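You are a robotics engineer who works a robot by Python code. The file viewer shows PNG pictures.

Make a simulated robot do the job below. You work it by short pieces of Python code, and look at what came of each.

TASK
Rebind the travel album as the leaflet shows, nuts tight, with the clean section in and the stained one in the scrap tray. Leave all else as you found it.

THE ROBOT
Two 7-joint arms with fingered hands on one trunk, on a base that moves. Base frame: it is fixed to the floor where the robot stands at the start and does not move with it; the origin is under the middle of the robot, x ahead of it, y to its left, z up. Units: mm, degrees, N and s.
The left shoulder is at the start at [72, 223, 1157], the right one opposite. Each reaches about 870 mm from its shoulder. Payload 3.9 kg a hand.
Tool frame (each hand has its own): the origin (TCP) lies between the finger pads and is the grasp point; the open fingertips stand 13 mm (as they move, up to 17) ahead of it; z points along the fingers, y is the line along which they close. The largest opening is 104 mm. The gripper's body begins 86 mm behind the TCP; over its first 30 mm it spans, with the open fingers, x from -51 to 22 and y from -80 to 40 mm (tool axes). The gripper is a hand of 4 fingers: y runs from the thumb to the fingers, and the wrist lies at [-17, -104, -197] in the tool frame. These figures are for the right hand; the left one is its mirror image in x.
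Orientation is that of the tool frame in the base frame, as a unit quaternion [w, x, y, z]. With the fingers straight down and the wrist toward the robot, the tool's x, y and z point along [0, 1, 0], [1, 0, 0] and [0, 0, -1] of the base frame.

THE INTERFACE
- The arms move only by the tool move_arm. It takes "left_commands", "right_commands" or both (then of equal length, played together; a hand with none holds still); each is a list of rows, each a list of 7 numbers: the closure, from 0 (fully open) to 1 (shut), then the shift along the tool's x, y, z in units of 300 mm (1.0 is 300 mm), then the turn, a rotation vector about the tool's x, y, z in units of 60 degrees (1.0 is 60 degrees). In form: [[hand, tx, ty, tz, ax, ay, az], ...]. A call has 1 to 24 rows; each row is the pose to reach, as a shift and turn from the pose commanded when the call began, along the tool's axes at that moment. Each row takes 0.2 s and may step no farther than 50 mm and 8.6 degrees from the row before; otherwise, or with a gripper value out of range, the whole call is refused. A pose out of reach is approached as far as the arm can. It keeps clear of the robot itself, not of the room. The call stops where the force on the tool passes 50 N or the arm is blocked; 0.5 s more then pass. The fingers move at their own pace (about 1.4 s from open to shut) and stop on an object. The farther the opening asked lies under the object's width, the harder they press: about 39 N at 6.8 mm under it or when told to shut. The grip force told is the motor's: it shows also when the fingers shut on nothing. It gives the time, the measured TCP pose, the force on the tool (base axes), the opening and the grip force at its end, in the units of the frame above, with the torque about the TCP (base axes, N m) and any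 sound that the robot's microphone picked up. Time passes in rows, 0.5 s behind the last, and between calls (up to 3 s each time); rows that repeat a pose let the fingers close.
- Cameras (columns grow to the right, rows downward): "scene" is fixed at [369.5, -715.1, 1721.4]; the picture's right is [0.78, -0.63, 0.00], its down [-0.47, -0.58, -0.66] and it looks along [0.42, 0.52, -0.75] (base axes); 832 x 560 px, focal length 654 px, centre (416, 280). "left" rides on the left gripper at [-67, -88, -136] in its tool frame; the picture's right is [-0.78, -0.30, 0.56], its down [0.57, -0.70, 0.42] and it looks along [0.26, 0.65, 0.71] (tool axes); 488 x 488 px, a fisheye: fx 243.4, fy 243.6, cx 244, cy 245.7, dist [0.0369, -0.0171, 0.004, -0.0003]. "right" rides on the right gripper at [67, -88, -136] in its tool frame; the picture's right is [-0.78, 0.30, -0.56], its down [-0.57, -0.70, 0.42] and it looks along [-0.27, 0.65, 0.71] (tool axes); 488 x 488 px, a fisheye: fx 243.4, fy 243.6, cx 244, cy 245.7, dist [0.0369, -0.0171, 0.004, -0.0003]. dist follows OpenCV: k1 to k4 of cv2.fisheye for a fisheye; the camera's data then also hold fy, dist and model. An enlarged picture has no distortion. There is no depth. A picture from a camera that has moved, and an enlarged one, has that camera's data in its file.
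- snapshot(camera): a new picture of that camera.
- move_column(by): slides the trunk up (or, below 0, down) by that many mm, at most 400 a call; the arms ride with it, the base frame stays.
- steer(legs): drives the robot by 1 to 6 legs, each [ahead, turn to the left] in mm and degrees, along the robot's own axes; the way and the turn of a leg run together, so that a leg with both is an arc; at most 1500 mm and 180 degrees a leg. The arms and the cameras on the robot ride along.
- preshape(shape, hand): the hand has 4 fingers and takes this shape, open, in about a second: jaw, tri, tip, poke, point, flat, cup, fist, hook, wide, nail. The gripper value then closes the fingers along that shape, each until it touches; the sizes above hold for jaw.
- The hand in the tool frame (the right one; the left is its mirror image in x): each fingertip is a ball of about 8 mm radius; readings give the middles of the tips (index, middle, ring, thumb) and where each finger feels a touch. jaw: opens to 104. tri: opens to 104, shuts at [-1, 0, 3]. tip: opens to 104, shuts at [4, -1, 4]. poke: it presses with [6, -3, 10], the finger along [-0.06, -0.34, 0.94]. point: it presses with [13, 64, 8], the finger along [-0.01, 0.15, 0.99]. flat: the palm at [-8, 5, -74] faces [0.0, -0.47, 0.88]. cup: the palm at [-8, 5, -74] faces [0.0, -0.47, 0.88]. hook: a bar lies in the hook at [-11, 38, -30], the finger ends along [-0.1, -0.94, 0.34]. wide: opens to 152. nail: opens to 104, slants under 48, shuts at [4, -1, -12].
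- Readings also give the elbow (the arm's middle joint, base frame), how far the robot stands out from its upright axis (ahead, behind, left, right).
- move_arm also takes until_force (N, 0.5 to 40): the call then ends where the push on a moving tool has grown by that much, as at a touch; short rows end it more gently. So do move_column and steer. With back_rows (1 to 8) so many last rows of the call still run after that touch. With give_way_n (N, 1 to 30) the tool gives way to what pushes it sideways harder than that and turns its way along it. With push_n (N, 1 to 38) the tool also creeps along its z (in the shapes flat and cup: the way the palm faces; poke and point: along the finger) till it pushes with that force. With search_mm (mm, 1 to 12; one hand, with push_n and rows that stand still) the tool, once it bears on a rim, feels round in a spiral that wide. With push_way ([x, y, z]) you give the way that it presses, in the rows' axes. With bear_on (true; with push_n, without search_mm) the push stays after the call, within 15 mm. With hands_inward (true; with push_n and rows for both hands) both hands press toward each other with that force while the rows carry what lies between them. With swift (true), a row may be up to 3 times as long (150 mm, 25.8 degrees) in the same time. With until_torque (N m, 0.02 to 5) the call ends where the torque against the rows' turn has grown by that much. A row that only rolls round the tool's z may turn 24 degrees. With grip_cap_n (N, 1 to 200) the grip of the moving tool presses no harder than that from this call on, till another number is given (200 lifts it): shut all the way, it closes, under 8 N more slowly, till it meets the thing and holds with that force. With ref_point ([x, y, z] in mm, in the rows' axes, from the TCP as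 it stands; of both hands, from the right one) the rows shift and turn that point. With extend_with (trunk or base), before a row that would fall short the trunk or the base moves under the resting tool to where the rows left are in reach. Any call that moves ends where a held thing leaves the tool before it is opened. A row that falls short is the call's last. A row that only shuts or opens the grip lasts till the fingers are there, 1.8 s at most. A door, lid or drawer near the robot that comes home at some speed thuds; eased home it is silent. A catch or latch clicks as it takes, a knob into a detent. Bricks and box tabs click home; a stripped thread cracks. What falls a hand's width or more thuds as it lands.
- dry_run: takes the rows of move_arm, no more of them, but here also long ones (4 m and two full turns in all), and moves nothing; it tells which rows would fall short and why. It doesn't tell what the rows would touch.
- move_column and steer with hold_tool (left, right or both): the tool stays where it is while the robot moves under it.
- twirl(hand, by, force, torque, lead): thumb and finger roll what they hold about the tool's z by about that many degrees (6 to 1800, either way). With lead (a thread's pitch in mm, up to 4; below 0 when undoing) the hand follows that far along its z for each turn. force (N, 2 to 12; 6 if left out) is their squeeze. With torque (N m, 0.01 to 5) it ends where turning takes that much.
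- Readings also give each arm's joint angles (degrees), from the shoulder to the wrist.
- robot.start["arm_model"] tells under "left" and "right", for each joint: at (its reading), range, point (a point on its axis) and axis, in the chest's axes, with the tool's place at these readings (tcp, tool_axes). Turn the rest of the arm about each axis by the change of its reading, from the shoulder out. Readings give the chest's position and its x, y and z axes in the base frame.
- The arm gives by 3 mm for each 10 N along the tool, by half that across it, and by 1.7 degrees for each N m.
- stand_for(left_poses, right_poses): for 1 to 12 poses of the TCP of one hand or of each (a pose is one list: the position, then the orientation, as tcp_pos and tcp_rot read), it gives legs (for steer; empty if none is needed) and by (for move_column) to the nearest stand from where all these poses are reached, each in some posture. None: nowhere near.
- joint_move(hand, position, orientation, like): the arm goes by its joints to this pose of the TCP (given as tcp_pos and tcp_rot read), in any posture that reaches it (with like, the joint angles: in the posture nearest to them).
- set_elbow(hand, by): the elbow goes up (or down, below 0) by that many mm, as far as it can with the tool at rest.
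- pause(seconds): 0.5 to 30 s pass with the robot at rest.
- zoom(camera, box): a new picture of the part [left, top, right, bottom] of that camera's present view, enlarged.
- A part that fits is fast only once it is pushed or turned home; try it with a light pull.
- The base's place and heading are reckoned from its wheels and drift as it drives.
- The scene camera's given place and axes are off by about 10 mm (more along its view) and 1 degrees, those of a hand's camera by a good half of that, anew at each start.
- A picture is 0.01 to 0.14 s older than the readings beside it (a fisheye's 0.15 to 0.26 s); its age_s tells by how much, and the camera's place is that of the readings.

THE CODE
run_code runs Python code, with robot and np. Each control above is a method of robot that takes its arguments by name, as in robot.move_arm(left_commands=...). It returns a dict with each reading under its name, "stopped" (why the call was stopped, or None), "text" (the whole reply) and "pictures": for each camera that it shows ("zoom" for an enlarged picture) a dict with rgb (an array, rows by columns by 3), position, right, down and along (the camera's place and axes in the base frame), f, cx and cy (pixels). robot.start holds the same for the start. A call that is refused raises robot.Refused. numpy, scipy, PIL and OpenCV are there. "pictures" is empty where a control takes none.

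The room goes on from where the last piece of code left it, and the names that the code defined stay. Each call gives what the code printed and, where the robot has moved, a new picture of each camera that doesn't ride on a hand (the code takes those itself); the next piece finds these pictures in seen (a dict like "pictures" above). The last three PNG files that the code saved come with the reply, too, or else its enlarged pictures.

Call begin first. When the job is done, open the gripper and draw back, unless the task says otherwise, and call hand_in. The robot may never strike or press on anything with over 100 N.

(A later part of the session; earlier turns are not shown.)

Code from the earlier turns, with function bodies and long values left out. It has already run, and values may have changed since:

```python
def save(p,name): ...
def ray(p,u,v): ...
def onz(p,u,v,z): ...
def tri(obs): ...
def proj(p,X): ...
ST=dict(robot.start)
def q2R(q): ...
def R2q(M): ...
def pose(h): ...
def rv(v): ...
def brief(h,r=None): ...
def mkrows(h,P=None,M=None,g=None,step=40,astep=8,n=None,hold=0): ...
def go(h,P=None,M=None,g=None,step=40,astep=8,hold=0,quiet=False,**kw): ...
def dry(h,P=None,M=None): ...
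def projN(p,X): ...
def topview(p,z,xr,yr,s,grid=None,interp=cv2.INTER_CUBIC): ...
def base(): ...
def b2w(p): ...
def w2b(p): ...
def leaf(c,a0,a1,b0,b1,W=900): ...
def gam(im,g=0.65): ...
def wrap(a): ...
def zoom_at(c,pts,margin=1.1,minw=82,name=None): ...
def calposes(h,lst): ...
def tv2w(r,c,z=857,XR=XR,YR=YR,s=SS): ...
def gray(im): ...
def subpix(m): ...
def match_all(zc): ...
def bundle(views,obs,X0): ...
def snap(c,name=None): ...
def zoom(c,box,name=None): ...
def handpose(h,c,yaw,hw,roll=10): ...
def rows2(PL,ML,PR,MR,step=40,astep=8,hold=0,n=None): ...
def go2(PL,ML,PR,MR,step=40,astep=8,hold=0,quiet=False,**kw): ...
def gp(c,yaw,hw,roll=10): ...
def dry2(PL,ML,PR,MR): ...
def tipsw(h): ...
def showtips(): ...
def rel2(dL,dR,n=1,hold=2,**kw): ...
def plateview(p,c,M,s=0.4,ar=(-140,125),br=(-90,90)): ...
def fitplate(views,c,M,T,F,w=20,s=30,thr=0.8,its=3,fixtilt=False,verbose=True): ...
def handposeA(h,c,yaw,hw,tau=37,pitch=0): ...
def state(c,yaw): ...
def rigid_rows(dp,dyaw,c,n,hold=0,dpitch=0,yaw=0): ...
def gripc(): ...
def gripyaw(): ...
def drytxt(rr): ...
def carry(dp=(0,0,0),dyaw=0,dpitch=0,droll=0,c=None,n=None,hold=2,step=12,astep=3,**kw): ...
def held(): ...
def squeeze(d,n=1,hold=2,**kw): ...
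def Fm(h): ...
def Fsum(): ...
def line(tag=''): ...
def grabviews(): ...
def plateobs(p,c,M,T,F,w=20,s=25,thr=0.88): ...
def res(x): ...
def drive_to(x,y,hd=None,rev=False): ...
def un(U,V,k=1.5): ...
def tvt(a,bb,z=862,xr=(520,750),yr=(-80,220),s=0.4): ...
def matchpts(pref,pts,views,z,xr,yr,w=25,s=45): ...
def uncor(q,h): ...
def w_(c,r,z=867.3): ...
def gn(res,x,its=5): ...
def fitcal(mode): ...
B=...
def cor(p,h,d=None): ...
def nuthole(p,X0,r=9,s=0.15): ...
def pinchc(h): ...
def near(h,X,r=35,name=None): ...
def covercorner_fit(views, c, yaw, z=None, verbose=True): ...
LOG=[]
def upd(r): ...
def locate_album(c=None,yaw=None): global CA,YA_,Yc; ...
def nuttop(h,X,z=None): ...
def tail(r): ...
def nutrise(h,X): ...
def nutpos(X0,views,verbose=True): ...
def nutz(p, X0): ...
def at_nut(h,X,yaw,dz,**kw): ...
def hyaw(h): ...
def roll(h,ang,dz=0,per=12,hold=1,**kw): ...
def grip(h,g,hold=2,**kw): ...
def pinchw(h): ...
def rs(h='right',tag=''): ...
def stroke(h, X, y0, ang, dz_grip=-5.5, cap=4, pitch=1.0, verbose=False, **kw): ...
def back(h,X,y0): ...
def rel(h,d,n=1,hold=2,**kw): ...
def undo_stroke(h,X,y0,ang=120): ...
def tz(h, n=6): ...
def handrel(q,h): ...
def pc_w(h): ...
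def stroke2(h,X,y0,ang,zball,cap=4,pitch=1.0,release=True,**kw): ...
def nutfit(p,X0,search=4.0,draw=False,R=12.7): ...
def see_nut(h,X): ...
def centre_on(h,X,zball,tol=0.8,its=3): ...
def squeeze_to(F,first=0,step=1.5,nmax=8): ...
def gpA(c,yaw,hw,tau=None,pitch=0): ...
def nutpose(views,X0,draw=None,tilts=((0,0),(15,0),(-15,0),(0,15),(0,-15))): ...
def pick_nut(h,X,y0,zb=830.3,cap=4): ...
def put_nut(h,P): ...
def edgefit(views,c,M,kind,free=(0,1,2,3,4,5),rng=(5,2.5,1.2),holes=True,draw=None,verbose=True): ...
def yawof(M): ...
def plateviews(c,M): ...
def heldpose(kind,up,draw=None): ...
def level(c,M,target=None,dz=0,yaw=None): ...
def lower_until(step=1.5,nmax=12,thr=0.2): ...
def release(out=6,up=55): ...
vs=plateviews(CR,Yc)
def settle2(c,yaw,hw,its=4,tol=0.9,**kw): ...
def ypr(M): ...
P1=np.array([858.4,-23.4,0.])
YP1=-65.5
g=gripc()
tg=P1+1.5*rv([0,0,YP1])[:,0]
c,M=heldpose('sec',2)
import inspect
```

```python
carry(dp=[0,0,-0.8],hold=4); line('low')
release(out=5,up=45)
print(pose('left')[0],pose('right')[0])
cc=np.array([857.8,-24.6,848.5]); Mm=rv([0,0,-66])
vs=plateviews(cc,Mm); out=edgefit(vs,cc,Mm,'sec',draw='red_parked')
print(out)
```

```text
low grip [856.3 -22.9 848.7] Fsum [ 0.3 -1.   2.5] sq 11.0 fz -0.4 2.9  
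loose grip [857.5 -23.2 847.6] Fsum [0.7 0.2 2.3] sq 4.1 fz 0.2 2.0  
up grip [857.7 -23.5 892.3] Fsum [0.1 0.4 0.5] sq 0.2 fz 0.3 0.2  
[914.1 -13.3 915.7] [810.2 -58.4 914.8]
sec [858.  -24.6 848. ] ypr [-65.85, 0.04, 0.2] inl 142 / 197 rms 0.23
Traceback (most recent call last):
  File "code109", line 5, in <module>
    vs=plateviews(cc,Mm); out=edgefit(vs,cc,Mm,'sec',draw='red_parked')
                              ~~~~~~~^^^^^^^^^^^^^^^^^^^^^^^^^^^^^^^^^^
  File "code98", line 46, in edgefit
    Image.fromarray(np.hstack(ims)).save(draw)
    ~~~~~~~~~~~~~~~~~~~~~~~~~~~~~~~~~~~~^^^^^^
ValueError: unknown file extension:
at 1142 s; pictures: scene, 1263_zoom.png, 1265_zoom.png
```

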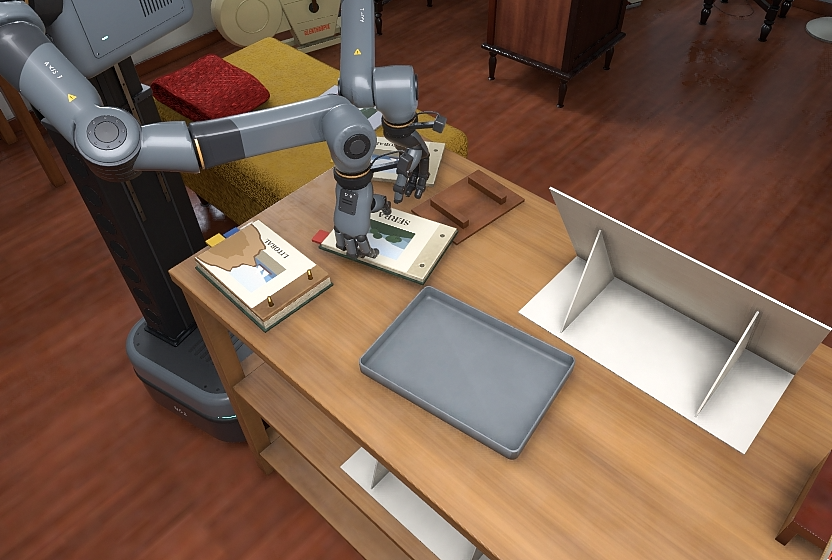

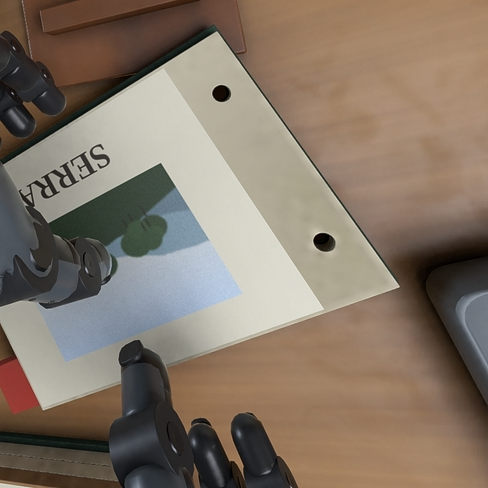

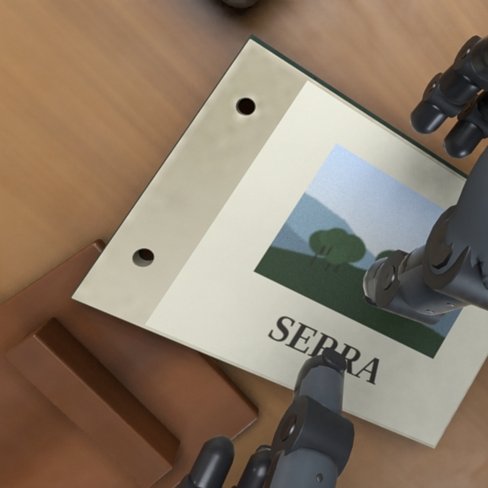

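```python
CRP=np.array([858.0,-24.6,848.0]); YRP=-65.85
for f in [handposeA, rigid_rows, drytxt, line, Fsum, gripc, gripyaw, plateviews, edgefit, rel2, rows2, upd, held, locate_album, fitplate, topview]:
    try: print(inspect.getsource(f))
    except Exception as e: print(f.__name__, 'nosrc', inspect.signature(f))
print(ST['text'])
```

```text
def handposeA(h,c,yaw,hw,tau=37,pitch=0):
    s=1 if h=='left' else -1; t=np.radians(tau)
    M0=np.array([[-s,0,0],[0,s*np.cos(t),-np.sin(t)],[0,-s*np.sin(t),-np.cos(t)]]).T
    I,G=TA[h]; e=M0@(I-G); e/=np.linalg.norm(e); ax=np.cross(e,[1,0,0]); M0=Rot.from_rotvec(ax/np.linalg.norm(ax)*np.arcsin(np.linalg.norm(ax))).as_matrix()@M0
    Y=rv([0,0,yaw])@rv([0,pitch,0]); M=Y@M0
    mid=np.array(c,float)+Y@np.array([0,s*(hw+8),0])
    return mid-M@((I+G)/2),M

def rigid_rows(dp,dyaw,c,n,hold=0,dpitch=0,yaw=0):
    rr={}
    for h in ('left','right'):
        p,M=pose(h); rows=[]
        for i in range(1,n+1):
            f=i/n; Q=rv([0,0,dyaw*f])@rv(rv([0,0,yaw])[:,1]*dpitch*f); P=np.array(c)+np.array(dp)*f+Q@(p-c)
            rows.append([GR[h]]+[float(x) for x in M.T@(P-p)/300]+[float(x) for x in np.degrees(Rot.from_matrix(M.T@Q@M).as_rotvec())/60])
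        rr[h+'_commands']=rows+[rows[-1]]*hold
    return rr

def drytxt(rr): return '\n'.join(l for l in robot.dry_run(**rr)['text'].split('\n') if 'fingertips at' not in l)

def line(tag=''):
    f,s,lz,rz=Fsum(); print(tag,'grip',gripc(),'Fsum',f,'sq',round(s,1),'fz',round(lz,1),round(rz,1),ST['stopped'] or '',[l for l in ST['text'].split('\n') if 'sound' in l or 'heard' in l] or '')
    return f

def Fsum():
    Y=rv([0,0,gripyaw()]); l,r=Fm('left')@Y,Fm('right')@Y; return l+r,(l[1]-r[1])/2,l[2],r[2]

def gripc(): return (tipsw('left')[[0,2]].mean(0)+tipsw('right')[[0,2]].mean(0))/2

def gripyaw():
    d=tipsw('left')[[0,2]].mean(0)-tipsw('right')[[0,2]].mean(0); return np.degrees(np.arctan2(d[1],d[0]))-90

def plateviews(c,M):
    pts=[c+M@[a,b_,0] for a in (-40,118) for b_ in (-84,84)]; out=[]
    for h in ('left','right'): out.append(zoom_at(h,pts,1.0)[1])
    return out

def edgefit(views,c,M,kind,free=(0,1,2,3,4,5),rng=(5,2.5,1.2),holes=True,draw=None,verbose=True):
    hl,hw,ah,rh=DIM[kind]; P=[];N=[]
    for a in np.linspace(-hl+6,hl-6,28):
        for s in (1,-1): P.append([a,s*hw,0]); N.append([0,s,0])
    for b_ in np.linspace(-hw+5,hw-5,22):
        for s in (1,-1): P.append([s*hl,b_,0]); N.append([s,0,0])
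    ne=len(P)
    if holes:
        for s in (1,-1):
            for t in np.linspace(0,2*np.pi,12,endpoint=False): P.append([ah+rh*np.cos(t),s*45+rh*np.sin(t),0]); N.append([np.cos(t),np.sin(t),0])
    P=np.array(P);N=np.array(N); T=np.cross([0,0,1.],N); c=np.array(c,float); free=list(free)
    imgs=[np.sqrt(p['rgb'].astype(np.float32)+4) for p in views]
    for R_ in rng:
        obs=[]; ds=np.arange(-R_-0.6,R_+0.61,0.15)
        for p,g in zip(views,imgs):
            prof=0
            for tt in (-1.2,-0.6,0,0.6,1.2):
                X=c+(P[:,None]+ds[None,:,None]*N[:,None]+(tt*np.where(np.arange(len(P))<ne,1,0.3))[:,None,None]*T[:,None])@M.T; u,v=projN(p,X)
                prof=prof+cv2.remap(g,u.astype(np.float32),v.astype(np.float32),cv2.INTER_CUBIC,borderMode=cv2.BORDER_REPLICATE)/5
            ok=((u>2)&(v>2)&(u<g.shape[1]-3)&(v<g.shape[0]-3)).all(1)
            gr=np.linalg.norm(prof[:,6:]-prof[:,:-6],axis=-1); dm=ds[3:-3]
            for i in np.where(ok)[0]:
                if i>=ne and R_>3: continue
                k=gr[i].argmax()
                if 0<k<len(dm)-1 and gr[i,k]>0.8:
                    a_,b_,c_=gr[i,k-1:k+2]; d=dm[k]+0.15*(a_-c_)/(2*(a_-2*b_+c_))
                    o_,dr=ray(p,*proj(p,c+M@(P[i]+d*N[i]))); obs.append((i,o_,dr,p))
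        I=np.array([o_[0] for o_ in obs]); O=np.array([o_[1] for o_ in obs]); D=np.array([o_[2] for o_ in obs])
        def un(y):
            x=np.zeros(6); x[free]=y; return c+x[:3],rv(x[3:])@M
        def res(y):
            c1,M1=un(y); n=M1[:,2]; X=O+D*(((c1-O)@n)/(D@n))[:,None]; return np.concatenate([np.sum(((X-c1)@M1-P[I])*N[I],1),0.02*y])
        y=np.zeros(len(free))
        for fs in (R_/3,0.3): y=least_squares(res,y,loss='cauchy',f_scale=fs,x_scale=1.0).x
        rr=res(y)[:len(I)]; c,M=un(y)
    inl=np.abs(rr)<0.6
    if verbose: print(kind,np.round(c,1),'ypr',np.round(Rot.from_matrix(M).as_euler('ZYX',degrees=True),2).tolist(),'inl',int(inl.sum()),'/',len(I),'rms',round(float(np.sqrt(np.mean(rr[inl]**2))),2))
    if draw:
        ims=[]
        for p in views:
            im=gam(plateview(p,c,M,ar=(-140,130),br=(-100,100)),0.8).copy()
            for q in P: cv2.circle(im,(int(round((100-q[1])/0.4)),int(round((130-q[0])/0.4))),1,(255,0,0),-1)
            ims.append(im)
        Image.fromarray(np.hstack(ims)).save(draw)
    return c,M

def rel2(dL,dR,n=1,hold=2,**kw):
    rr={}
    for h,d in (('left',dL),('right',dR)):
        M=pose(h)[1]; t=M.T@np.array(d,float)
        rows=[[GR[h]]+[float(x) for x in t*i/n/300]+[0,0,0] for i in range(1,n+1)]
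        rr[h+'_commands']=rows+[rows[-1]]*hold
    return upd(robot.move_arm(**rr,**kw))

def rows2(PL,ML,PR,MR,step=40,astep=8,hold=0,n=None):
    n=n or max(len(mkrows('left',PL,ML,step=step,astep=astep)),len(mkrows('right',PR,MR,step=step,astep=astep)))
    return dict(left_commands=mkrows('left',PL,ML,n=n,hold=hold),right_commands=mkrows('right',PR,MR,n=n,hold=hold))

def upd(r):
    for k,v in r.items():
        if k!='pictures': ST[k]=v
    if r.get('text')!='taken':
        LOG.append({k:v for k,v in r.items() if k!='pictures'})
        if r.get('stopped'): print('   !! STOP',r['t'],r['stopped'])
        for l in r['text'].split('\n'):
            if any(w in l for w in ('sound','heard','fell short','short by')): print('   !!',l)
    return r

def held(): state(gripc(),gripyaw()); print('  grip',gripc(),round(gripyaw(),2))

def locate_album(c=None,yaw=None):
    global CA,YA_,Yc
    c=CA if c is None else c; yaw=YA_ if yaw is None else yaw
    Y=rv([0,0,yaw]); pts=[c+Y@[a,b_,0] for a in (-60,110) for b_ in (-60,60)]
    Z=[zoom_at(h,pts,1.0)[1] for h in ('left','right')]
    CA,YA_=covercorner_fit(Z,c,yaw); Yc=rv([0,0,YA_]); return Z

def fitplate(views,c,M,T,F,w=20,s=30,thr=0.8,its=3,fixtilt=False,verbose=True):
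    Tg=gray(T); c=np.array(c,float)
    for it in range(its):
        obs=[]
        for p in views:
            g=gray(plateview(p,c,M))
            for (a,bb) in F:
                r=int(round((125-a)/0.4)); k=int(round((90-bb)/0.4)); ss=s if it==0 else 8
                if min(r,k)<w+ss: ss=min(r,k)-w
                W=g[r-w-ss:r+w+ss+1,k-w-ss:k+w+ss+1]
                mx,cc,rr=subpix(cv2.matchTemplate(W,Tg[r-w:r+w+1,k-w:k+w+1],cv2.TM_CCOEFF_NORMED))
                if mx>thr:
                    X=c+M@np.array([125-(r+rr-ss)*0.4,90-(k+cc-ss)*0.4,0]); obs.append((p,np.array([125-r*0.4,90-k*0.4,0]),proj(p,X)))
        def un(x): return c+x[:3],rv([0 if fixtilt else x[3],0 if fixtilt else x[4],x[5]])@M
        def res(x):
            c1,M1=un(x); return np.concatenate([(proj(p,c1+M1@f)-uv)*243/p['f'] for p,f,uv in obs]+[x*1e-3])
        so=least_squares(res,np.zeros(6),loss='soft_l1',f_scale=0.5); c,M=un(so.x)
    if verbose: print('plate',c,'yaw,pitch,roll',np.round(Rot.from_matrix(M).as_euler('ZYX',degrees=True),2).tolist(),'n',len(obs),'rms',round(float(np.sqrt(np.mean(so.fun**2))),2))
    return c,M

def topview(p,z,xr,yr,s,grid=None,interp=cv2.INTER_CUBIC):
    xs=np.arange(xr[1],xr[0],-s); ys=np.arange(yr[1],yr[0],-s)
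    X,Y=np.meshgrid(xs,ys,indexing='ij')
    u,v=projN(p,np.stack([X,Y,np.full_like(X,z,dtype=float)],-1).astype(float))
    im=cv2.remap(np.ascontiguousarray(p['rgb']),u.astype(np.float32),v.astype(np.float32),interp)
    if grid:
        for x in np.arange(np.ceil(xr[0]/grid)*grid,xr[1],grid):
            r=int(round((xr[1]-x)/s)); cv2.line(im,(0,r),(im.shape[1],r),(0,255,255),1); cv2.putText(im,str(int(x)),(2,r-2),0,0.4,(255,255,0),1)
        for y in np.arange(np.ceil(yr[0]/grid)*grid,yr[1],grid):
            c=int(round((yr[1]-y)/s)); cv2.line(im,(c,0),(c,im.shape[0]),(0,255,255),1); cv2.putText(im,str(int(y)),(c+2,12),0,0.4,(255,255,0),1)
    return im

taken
at 1142 s; pictures: none, as the robot has not moved
```

```python
upd(robot.move_column(by=40))
print(ST.get('chest_pos'), [ (k,ST[k]) for k in ST if 'chest' in k])
c0=np.array([620.5,66.1,852.2]); yw=-84.1; Y=rv([0,0,yw])
g=gpA(c0+Y@[-2.5,0,0]+[0,0,70],yw,75.8+8)
print(drytxt(rows2(*g)))
```

```text
None [('chest position', [600.4, 520.6, 1347.6]), ('chest axes', [[0.3396, -0.9406, -0.0008], [0.9406, 0.3396, 0.0], [0.0002, -0.0007, 1.0]])]
every row is in reach
at 1143 s; pictures: scene
```

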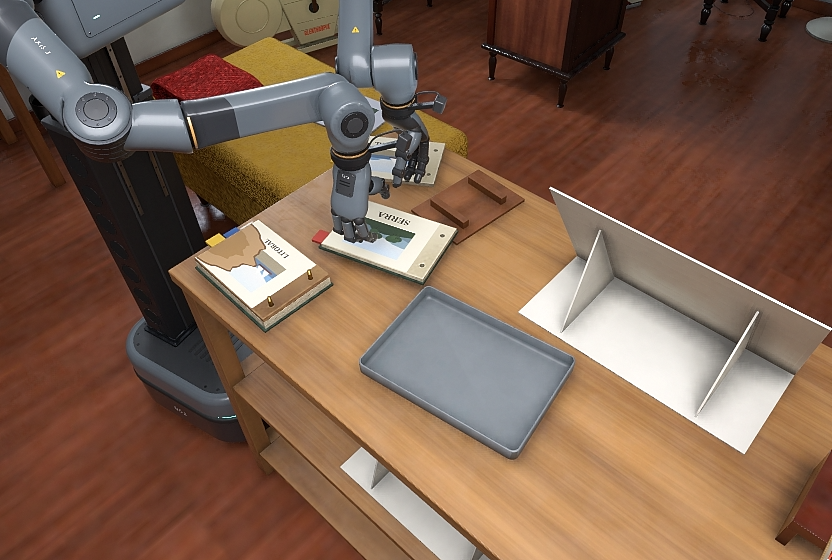

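```python
go2(*g,step=25,hold=2)
go2(*gpA(c0+Y@[-2.5,0,0]+[0,0,38],yw,75.8+8),step=15,hold=3)
vs=plateviews(c0,Y); cS,MS=edgefit(vs,c0,Y,'sec',draw='a.png')
print(ST['left_joint angles'] if 'left_joint angles' in ST else [k for k in ST])
```

```text
left t 1146.1 pos [680.9  63.5 946.5] z [-0.53, -0.14, -0.84] y [0.83, 0.09, -0.54] F [-0.1, -0.3, 0.3] T [0.0, 0.01, -0.04] w 62.4 gf 0.0 stop None
right t 1146.1 pos [561.1  54.  949.2] z [0.55, -0.02, -0.83] y [-0.83, -0.09, -0.55] F [-0.4, 0.5, -0.6] T [-0.02, -0.02, 0.01] w 61.4 gf 0.1 stop None
left t 1147.4 pos [681.4  64.7 913.7] z [-0.54, -0.13, -0.83] y [0.83, 0.09, -0.55] F [0.7, 0.3, 0.2] T [0.0, 0.0, 0.01] w 62.4 gf 0.2 stop None
right t 1147.4 pos [563.   51.3 914.4] z [0.55, -0.02, -0.83] y [-0.83, -0.09, -0.55] F [-0.7, 0.3, 0.9] T [0.0, -0.02, 0.02] w 61.4 gf 0.1 stop None
sec [620.7  66.3 850.1] ypr [-83.84, -0.09, 0.13] inl 132 / 159 rms 0.22
[65.7, 26.3, -91.6, 100.0, 61.0, -74.9, 171.3]
at 1147 s; pictures: scene, a.png
```

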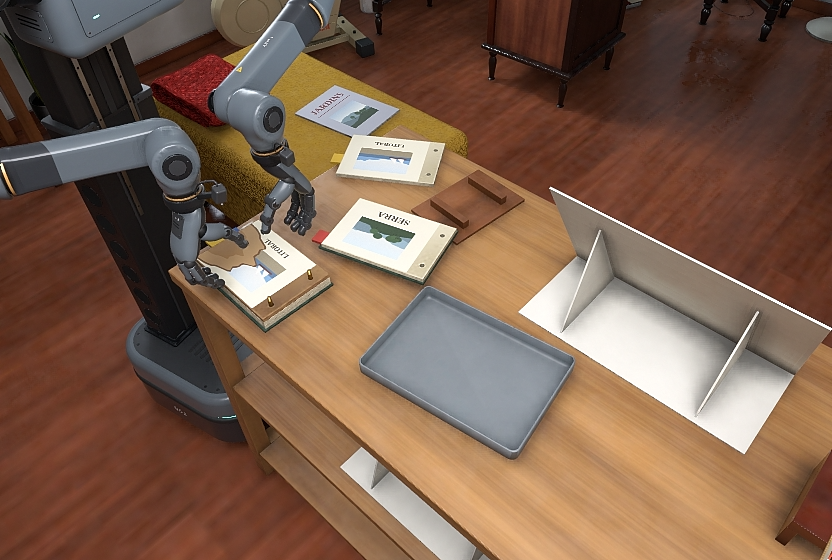

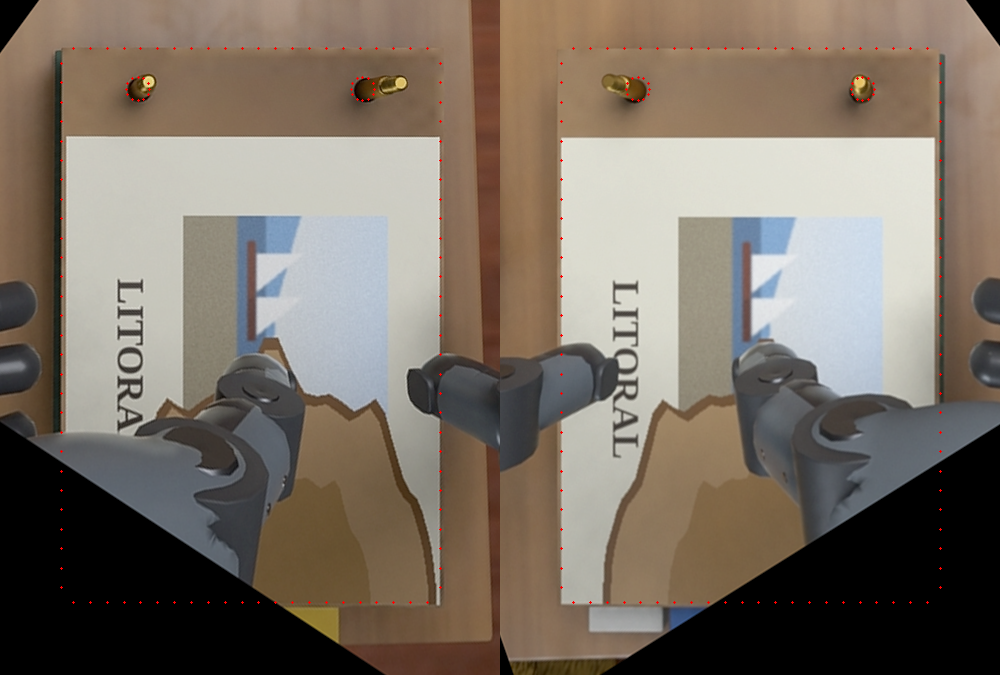

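```python
am=robot.start['arm_model']
for h in ('left','right'):
    print(h,[ (j['range']) for j in (am[h]['joints'] if 'joints' in am[h] else am[h])] if not isinstance(am[h],str) else am[h])
print(ST['left_joint angles'],ST['right_joint angles'])
hd=ST['robot x, y, heading'][2]; B=np.array([*ST['robot x, y, heading'][:2],0]); Rb=rv([0,0,hd]); c=gripc()
for (fx,fy,ry) in [(463,226,-45),(500,150,-50),(520,100,-55),(520,0,-65),(480,0,-82),(450,300,-30),(520,200,-40)]:
    T=B+Rb@[fx,fy,0]; T[2]=c[2]
    print((fx,fy,ry),drytxt(rigid_rows(T-c,wrap(hd+ry-gripyaw()),c,16))[:400])
```

```text
Traceback (most recent call last):
  File "code113", line 3, in <module>
    print(h,[ (j['range']) for j in (am[h]['joints'] if 'joints' in am[h] else am[h])] if not isinstance(am[h],str) else am[h])
               ~^^^^^^^^^
TypeError: string indices must be integers, not 'str'
at 1147 s; pictures: none, as the robot has not moved
```

```python
print(am['left'])
print(ST['left_joint angles'],ST['right_joint angles'])
hd=ST['robot x, y, heading'][2]; B=np.array([*ST['robot x, y, heading'][:2],0]); Rb=rv([0,0,hd]); c=gripc()
for (fx,fy,ry) in [(463,226,-45),(500,150,-50),(520,100,-55),(520,0,-65),(480,0,-82),(450,300,-30),(520,200,-40)]:
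    T=B+Rb@[fx,fy,0]; T[2]=c[2]
    print((fx,fy,ry),drytxt(rigid_rows(T-c,wrap(hd+ry-gripyaw()),c,16))[:400])
```

```text
{'at': [5.17, 19.97, 3.74, 143.74, 19.23, -110.12, 15.68], 'range': [[-66.0, 170.0], [-23.0, 147.0], [-147.0, 147.0], [2.0, 144.0], [-164.0, 164.0], [-115.0, 115.0], [-172.0, 172.0]], 'point': [[69.8, 153.5, 0.1], [71.7, 222.9, 0.2], [79.5, 252.5, -81.0], [127.4, 322.4, -267.2], [209.0, 301.5, -191.8], [341.6, 302.0, 7.9], [374.7, 302.0, -36.0]], 'axis': [[0.0, -0.9553, -0.2956], [0.9959, -0.0266, 0.0862], [-0.0901, -0.3404, 0.936], [0.0694, -0.9396, -0.335], [-0.5149, 0.2539, -0.8188], [-0.2159, -0.9628, -0.1627], [-0.6019, 0.0, 0.7986]], 'slides': [False, False, False, False, False, False, False], 'tcp': [446.1, 285.2, -188.6], 'tool_axes': [[0.0001, 1.0, 0.0001], [1.0, -0.0001, 0.0001], [0.0001, 0.0001, -1.0]]}
[65.7, 26.3, -91.6, 100.0, 61.0, -74.9, 171.3] [11.8, 56.2, -47.7, 124.7, 39.3, -88.0, 164.5]
(463, 226, -45) right hand would fall short: row 11, 12, 13, 14, 15, 16 (row 11: the arm would meet the robot's body; short by 20.0 mm and 2.0 degrees; the last pose is in reach with the trunk moved by -400.0 mm; with extend_with the robot looks for a place from which the rows are in reach)
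(500, 150, -50) right hand would fall short: row 12, 13, 14, 15, 16 (row 12: the arm would meet the robot's body; short by 19.0 mm and 2.0 degrees; the last pose is in reach with the trunk moved by -350.0 mm; with extend_with the robot looks for a place from which the rows are in reach)
(520, 100, -55) right hand would fall short: row 12, 13, 14, 15, 16 (row 12: the arm would meet the robot's body; short by 9.0 mm and 1.0 degrees; the last pose is in reach with the trunk moved by -300.0 mm; with extend_with the robot looks for a place from which the rows are in reach)
(520, 0, -65) right hand would fall short: row 13, 14, 15, 16 (row 13: the arm would meet the robot's body; short by 8.0 mm and 2.0 degrees; the last pose is in reach with the trunk moved by -300.0 mm; with extend_with the robot looks for a place from which the rows are in reach)
(480, 0, -82) right hand would fall short: row 11, 12, 13, 14, 15, 16 (row 11: the arm would meet the robot's body; short by 12.0 mm and 5.0 degrees; the last pose is in reach with the trunk moved by -350.0 mm; with extend_with the robot looks for a place from which the rows are in reach)
(450, 300, -30) right hand would fall short: row 11, 12, 13, 14, 15, 16 (row 11: the arm would meet the robot's body; short by 23.0 mm and 1.0 degrees; the last pose is in reach with the trunk moved by -400.0 mm; with extend_with the robot looks for a place from which the rows are in reach)
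(520, 200, -40) right hand would fall short: row 12, 13, 14, 15, 16 (row 12: the arm would meet the robot's body; short by 19.0 mm and 1.0 degrees; another posture of the arm reaches the last pose; with extend_with the robot looks for a place from which the rows are in reach)
at 1147 s; pictures: scene
```

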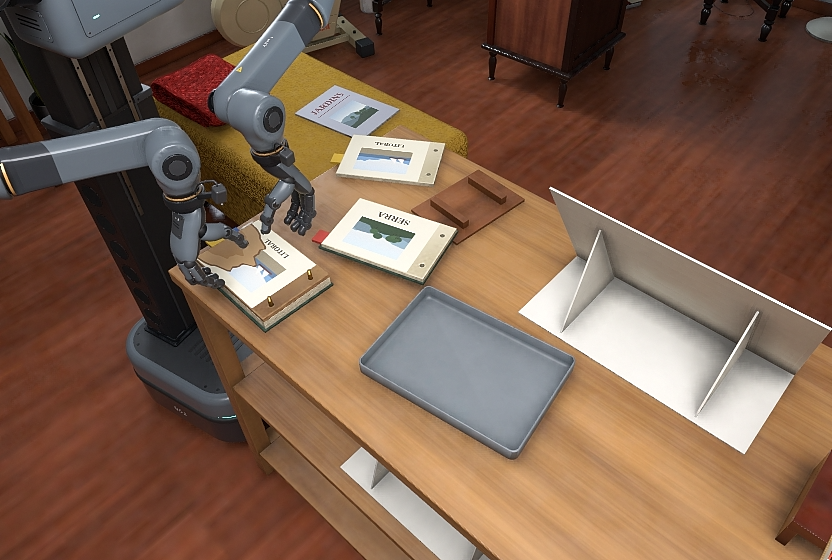

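```python
def ok_rel(fx,fy,ry,dz,n=14):
    T=B+Rb@[fx,fy,0]; T[2]=c[2]+dz
    t=drytxt(rigid_rows(T-c,wrap(hd+ry-gripyaw()),c,n)); return t
import time; t0=time.time()
for dz in (0,120):
  for ry in (-15,-25,-35,-45):
    th=np.radians(-75-ry-7.2)
    for fx in (500,580,640):
        fy=(506-fx*np.cos(th))/(-np.sin(th))
        t=ok_rel(fx,fy,ry,dz)
        print(dz,ry,fx,round(fy),'OK' if t.startswith('every') else ' | '.join(l[:5]+l[l.find('(row'):][:95] for l in t.split('\n') if '(row' in l))
print(time.time()-t0)
```

```text
0 -15 500 339 right(row 11: the arm would meet the robot's body; short by 20.0 mm and 0.0 degrees; the last pose i
0 -15 580 305 right(row 13: the arm would meet the robot's body; short by 29.0 mm and 0.0 degrees; no clear postur
0 -15 640 280 right(row 12: the arm is stretched; short by 9.0 mm and 0.0 degrees; no clear posture reaches the la
0 -25 500 280 right(row 11: the arm would meet the robot's body; short by 31.0 mm and 1.0 degrees; the last pose i
0 -25 580 228 right(row 13: the arm would meet the robot's body; short by 15.0 mm and 0.0 degrees; another posture
0 -25 640 190 right(row 14: the arm is stretched; short by 8.0 mm and 0.0 degrees; the last pose is in reach with 
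0 -35 500 227 right(row 10: the arm would meet the robot's body; short by 7.0 mm and 0.0 degrees; another posture 
0 -35 580 153 right(row 13: the arm would meet the robot's body; short by 16.0 mm and 1.0 degrees; another posture
0 -35 640 97 OK
0 -45 500 178 right(row 10: the arm would meet the robot's body; short by 9.0 mm and 1.0 degrees; the last pose is
0 -45 580 73 right(row 13: the arm would meet the robot's body; short by 13.0 mm and 2.0 degrees; another posture
0 -45 640 -6 left (row 14: the arm is stretched; short by 15.0 mm and 2.0 degrees; the last pose is in reach with | right(row 14: the arm would meet the other arm; short by 11.0 mm and 1.0 degrees; another posture of
120 -15 500 339 right(row 11: the arm would meet the robot's body; short by 23.0 mm and 0.0 degrees; the last pose i
120 -15 580 305 right(row 13: the arm would meet the robot's body; short by 7.0 mm and 0.0 degrees; no clear posture
120 -15 640 280 right(row 13: the arm would meet the robot's body; short by 7.0 mm and 0.0 degrees; no clear posture
120 -25 500 280 right(row 8: joint 6, 7 at its end (1 is at the shoulder); short by 11.0 mm and 1.0 degrees; the las
120 -25 580 228 right(row 13: the arm would meet the robot's body; short by 11.0 mm and 0.0 degrees; another posture
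120 -25 640 190 OK
120 -35 500 227 right(row 7: joint 6, 7 at its end (1 is at the shoulder); short by 10.0 mm and 1.0 degrees; the las
120 -35 580 153 right(row 9: joint 6, 7 at its end (1 is at the shoulder); short by 9.0 mm and 1.0 degrees; another 
120 -35 640 97 OK
120 -45 500 178 right(row 7: joint 6, 7 at its end (1 is at the shoulder); short by 24.0 mm and 2.0 degrees; the las
120 -45 580 73 right(row 8: joint 6, 7 at its end (1 is at the shoulder); short by 8.0 mm and 1.0 degrees; another 
120 -45 640 -6 right(row 11: joint 6, 7 at its end (1 is at the shoulder); short by 10.0 mm and 1.0 degrees; anothe
13.53522253036499
at 1147 s; pictures: scene
```

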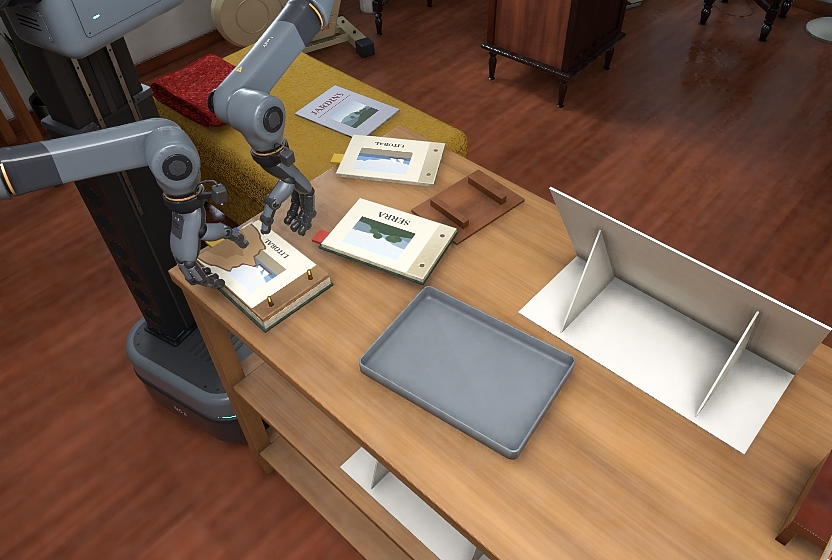

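```python
z1=zoom('scene',[190,205,260,262],'a.png')
z2=zoom('scene',[295,215,355,262],'b.png')
g=gpA(c0+Y@[-95,0,0]+[0,0,60],yw,75.8+30)
print(drytxt(rows2(*g)))
```

```text
every row is in reach
at 1147 s; pictures: scene, a.png, b.png
```

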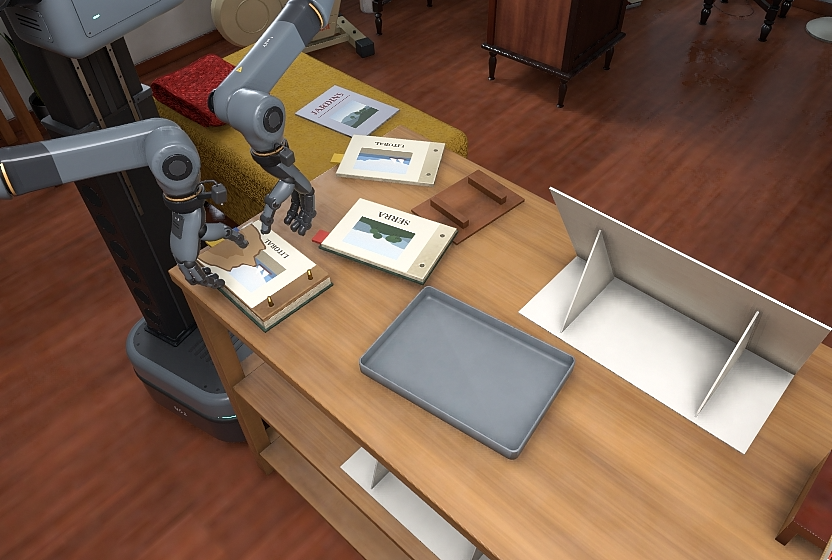

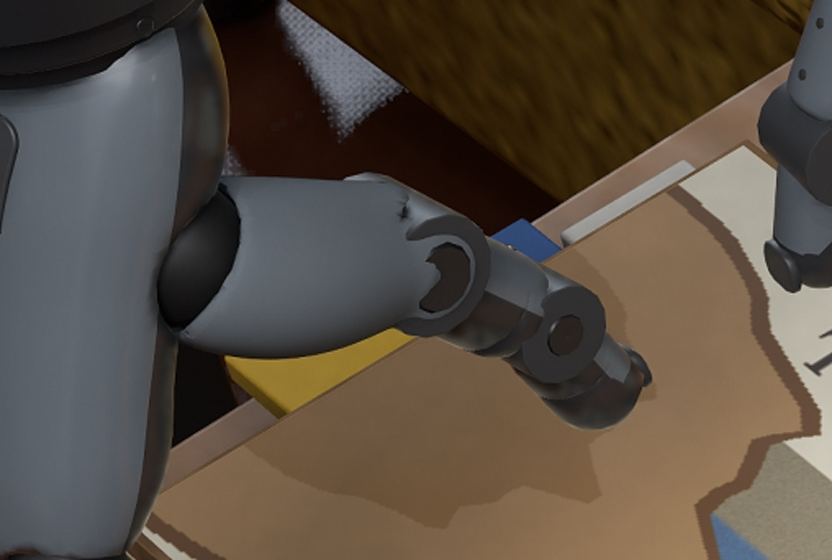

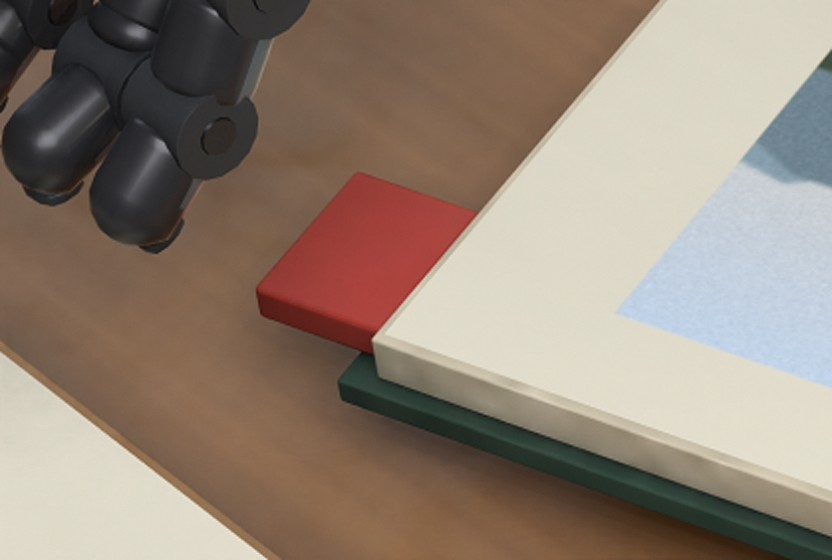

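```python
cS=np.array([620.7,66.3,851.8]); yS=-83.9; Y=rv([0,0,yS])
cg=cS+Y@[-2.5,0,0]+[0,0,-2.3]
go2(*gpA(cg+[0,0,12],yS,75.8+6),step=12,hold=2,quiet=True)
settle2(cg,yS,75.8+3.5); state(cg,yS)
squeeze_to(10,first=3.5); state(cg,yS)
```

```text
left [21.9 88.5  0.3] [ 0.6 88.1 -1.1] [-21.2  88.1   0.3] F [0.  0.1 0.2] T [-0.01, 0.0, 0.01] y [39.1, 39.7, 39.2, -39.8] gf 0.1
  right [ 22.  -87.1   1.4] [  0.6 -86.4   0.1] [-20.9 -87.7   1.8] F [-0.2 -0.1  0.2] T [-0.0, -0.01, -0.02] y [39.0, 39.0, 39.0, -39.3] gf 0.2
squeezed grip [620.7  68.7 849.7] Fsum [-0.2  0.4  1.3] sq 9.4 fz 1.3 0.0  
  left [22.9 82.8  0.1] [ 0.6 83.9 -1.2] [-21.3  83.4   1.4] F [-0.8  9.6  1.3] T [0.28, 0.0, -0.08] y [39.3, 41.2, 39.7, -39.8] gf 0.1
  right [ 21.4 -82.4  -0.1] [  0.7 -81.8  -2.6] [-22.3 -82.7  -0.6] F [ 0.6 -9.2  0. ] T [-0.23, -0.03, 0.07] y [39.0, 39.7, 39.3, -39.3] gf 0.2
   ['left_touch: [[-10.3, 34.0, 8.1], [10.8, 35.8, 6.5], [32.6, 34.8, 3.9], -]', 'right_touch: [[10.0, 33.8, 6.6], [-11.1, 35.4, 6.7], [-33.0, 34.1, 3.6], -]']
at 1155 s; pictures: scene
```

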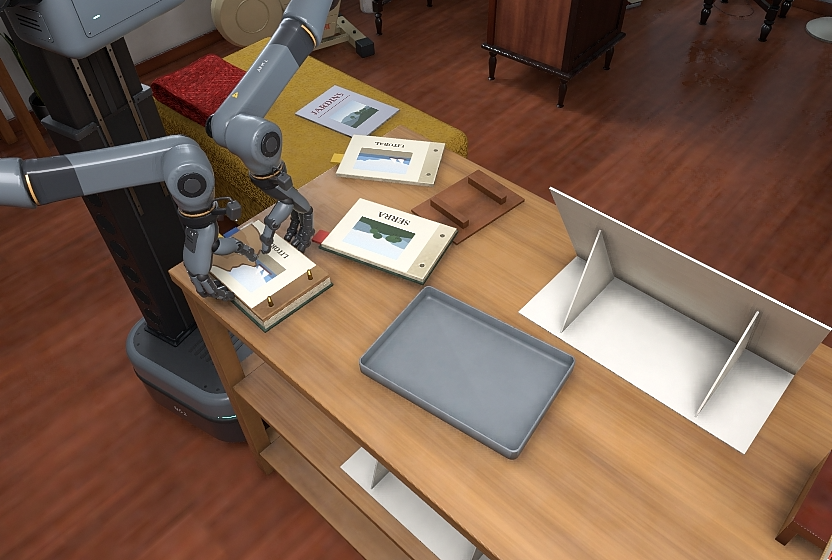

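```python
for i in range(4):
    carry(dp=[0,0,2],hold=4); line(i)
c,M=heldpose('sec',2.3,draw='a.png')
```

```text
0 grip [620.7  69.2 851.4] Fsum [ 0.1  0.2 -2.1] sq 10.0 fz -0.9 -1.3  
1 grip [620.1  68.8 853.3] Fsum [ 0.2  0.2 -2.3] sq 10.7 fz -1.0 -1.3  
2 grip [620.4  69.2 856. ] Fsum [ 0.4 -0.4 -2.1] sq 10.8 fz -0.9 -1.2  
3 grip [619.7  69.2 858.4] Fsum [ 0.5 -0.  -2.1] sq 9.5 fz -0.8 -1.2  
sec [619.2  67.5 858.6] ypr [-83.87, -0.45, 0.42] inl 96 / 131 rms 0.24
at 1160 s; pictures: scene, a.png
```

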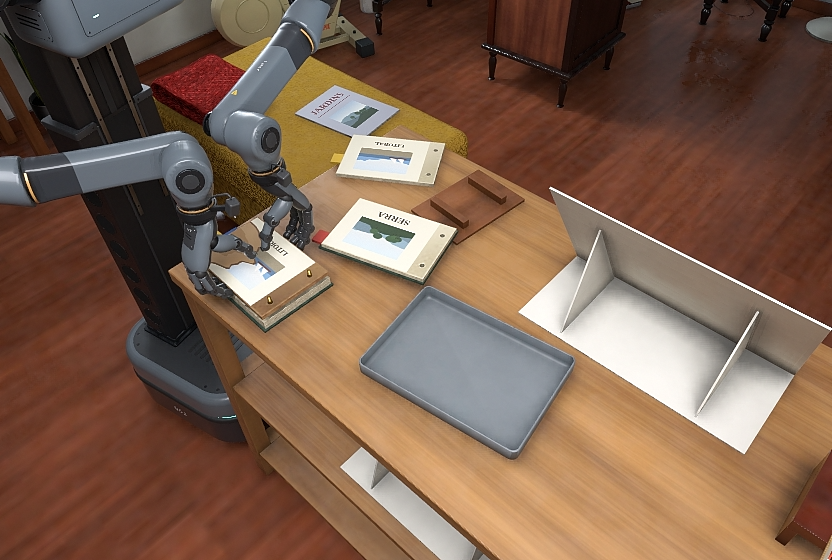

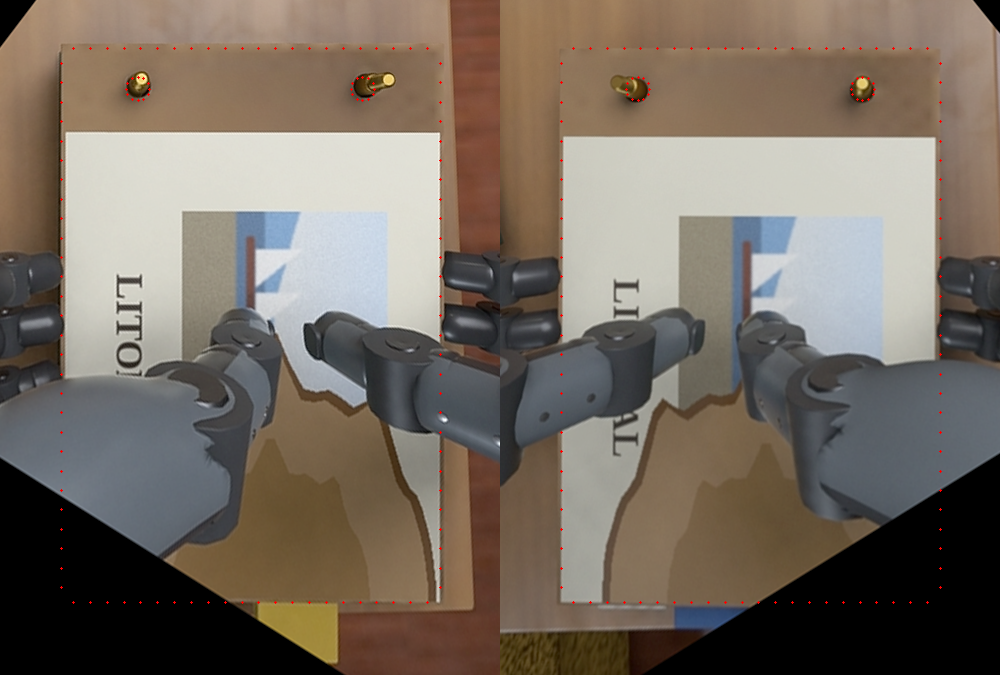

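```python
for i in range(7):
    carry(dp=[0,0,4],n=2,hold=3); f=line(i)
    if f[2]<-3.3 or np.hypot(f[0],f[1])>2.2: break
else:
    carry(dp=[0,0,25],hold=3); line('clear')
c,M=heldpose('sec',1.5,draw='a.png'); held()
```

```text
0 grip [619.5  68.2 861.3] Fsum [ 0.4 -0.3 -2.3] sq 10.1 fz -1.0 -1.3  
1 grip [619.9  67.8 865.8] Fsum [ 0.2 -0.2 -2.4] sq 11.2 fz -1.4 -1.0  
2 grip [620.2  67.6 870.2] Fsum [ 0.1  0.  -1.8] sq 10.4 fz -1.1 -0.7  
3 grip [621.1  68.1 873. ] Fsum [-0.1  0.1 -1.8] sq 10.2 fz -1.1 -0.7  
4 grip [620.2  68.5 878. ] Fsum [ 0.1 -0.2 -1.8] sq 10.5 fz -0.9 -0.9  
5 grip [619.9  68.5 881.4] Fsum [-0.5  0.2 -2.1] sq 10.8 fz -1.1 -1.1  
6 grip [620.2  67.7 886.1] Fsum [-0.3  0.3 -2.2] sq 10.2 fz -1.0 -1.2  
clear grip [620.3  68.7 911.4] Fsum [-0.1 -0.2 -2.1] sq 10.4 fz -1.2 -0.9  
sec [620.4  66.5 912. ] ypr [-84.03, -1.31, 1.34] inl 92 / 142 rms 0.25
  left [21.6 82.4 -0.6] [ 1.1 81.3 -1.9] [-21.6  82.4   0.2] F [-0.4 10.4 -1.4] T [0.22, -0.03, -0.06] y [38.7, 38.7, 38.9, -39.8] gf 0.1
  right [ 20.9 -81.8  -0.1] [  1.2 -80.4  -1.6] [-20.9 -83.    0.6] F [-0.2 -9.9 -1.4] T [-0.24, -0.01, 0.08] y [39.2, 38.7, 39.5, -39.3] gf 0.0
  grip [620.3  68.7 911.4] -84.18
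at 1172 s; pictures: scene, a.png
```

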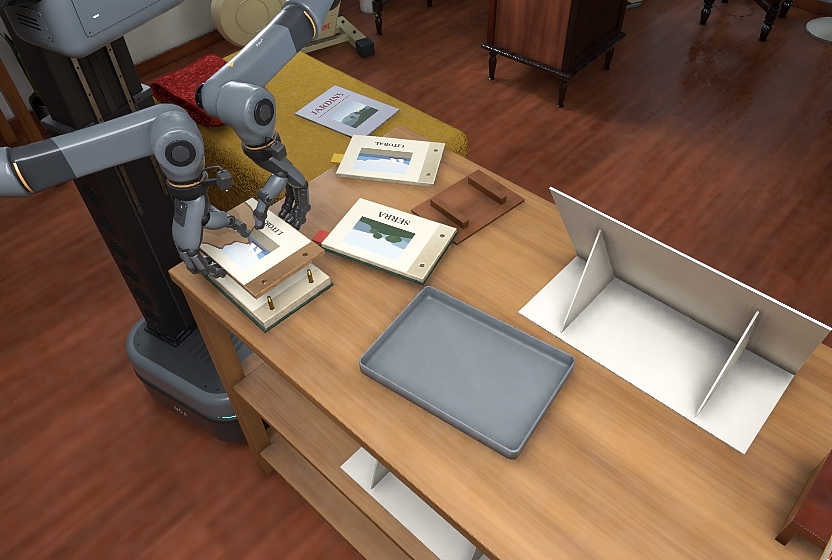

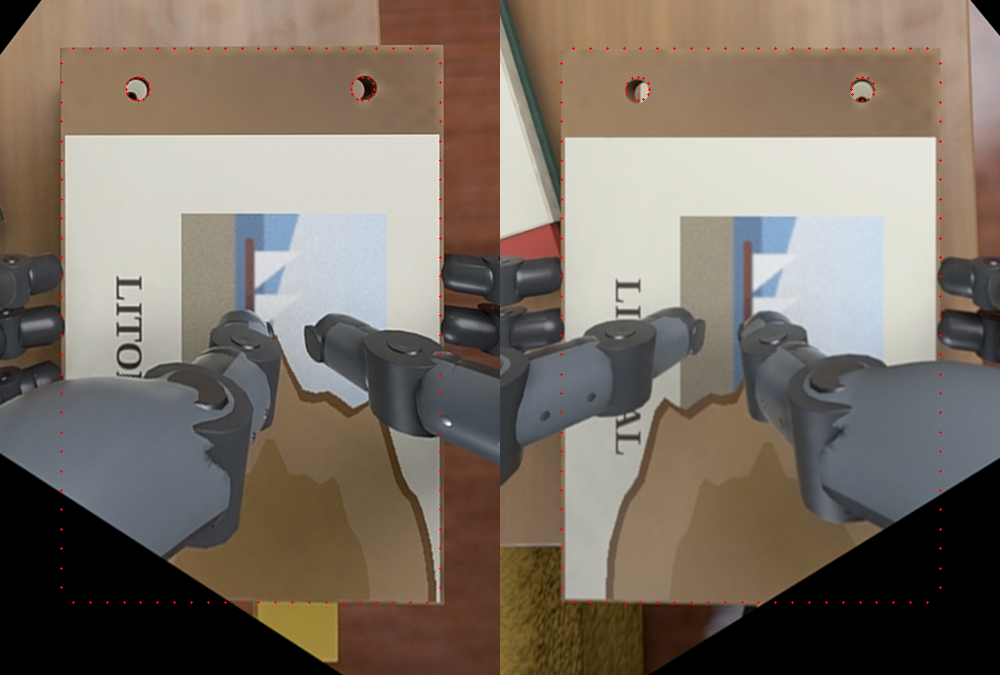

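```python
c=gripc()
for dz in (0,50):
  for (fx,fy,ry) in [(610,120,-30),(630,120,-30),(650,120,-30),(610,90,-35),(630,90,-35),(650,90,-35),(630,150,-25),(650,150,-25),(620,50,-40),(640,50,-40)]:
        t=ok_rel(fx,fy,ry,dz)
        print(dz,(fx,fy,ry),'OK' if t.startswith('every') else ' | '.join(l[:5]+l[l.find('(row'):][:75] for l in t.split('\n') if '(row' in l))
p=snap('scene'); print(p['position'])
save(topview(p,850,(400,1100),(-650,300),1.0,grid=100),'a.png')
print([ (k,ST[k]) for k in ST if 'stands' in k or 'robot' in k])
```

```text
0 (610, 120, -30) right(row 11: the arm would meet the other arm; short by 14.0 mm and 1.0 degrees
0 (630, 120, -30) right(row 10: the arm would meet the other arm; short by 14.0 mm and 1.0 degrees
0 (650, 120, -30) left (row 10: the arm would meet the other arm; short by 13.0 mm and 1.0 degrees | right(row 9: the arm would meet the other arm; short by 3.0 mm and 0.0 degrees; 
0 (610, 90, -35) right(row 10: the arm would meet the other arm; short by 12.0 mm and 1.0 degrees
0 (630, 90, -35) right(row 10: the arm would meet the other arm; short by 13.0 mm and 1.0 degrees
0 (650, 90, -35) right(row 9: the arm would meet the other arm; short by 14.0 mm and 1.0 degrees;
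0 (630, 150, -25) left (row 11: the arm would meet the other arm; short by 14.0 mm and 0.0 degrees | right(row 10: the arm would meet the other arm; short by 3.0 mm and 0.0 degrees;
0 (650, 150, -25) right(row 10: the arm would meet the other arm; short by 11.0 mm and 0.0 degrees
0 (620, 50, -40) right(row 10: the arm would meet the other arm; short by 13.0 mm and 1.0 degrees
0 (640, 50, -40) right(row 9: the arm would meet the other arm; short by 12.0 mm and 1.0 degrees;
50 (610, 120, -30) right(row 11: the arm would meet the other arm; short by 14.0 mm and 1.0 degrees
50 (630, 120, -30) right(row 11: the arm would meet the other arm; short by 15.0 mm and 1.0 degrees
50 (650, 120, -30) right(row 10: the arm would meet the other arm; short by 15.0 mm and 1.0 degrees
50 (610, 90, -35) right(row 11: the arm would meet the other arm; short by 13.0 mm and 1.0 degrees
50 (630, 90, -35) right(row 10: the arm would meet the other arm; short by 13.0 mm and 1.0 degrees
50 (650, 90, -35) right(row 10: the arm would meet the other arm; short by 14.0 mm and 1.0 degrees
50 (630, 150, -25) right(row 10: the arm would meet the other arm; short by 15.0 mm and 1.0 degrees
50 (650, 150, -25) right(row 11: the arm would meet the other arm; short by 20.0 mm and 1.0 degrees
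50 (620, 50, -40) right(row 10: the arm would meet the other arm; short by 11.0 mm and 1.0 degrees
50 (640, 50, -40) right(row 10: the arm would meet the other arm; short by 14.0 mm and 1.0 degrees
[ 369.5 -715.1 1721.4]
Traceback (most recent call last):
  File "code120", line 7, in <module>
    save(topview(p,850,(400,1100),(-650,300),1.0,grid=100),'a.png')
    ~~~~^^^^^^^^^^^^^^^^^^^^^^^^^^^^^^^^^^^^^^^^^^^^^^^^^^^^^^^^^^^
  File "code1", line 4, in save
    def save(p,name): Image.fromarray(p['rgb']).save(name)
                                      ~^^^^^^^
IndexError: only integers, slices (`:`), ellipsis (`...`), numpy.newaxis (`None`) and integer or boolean arrays are valid indices
at 1172 s; pictures: scene
```

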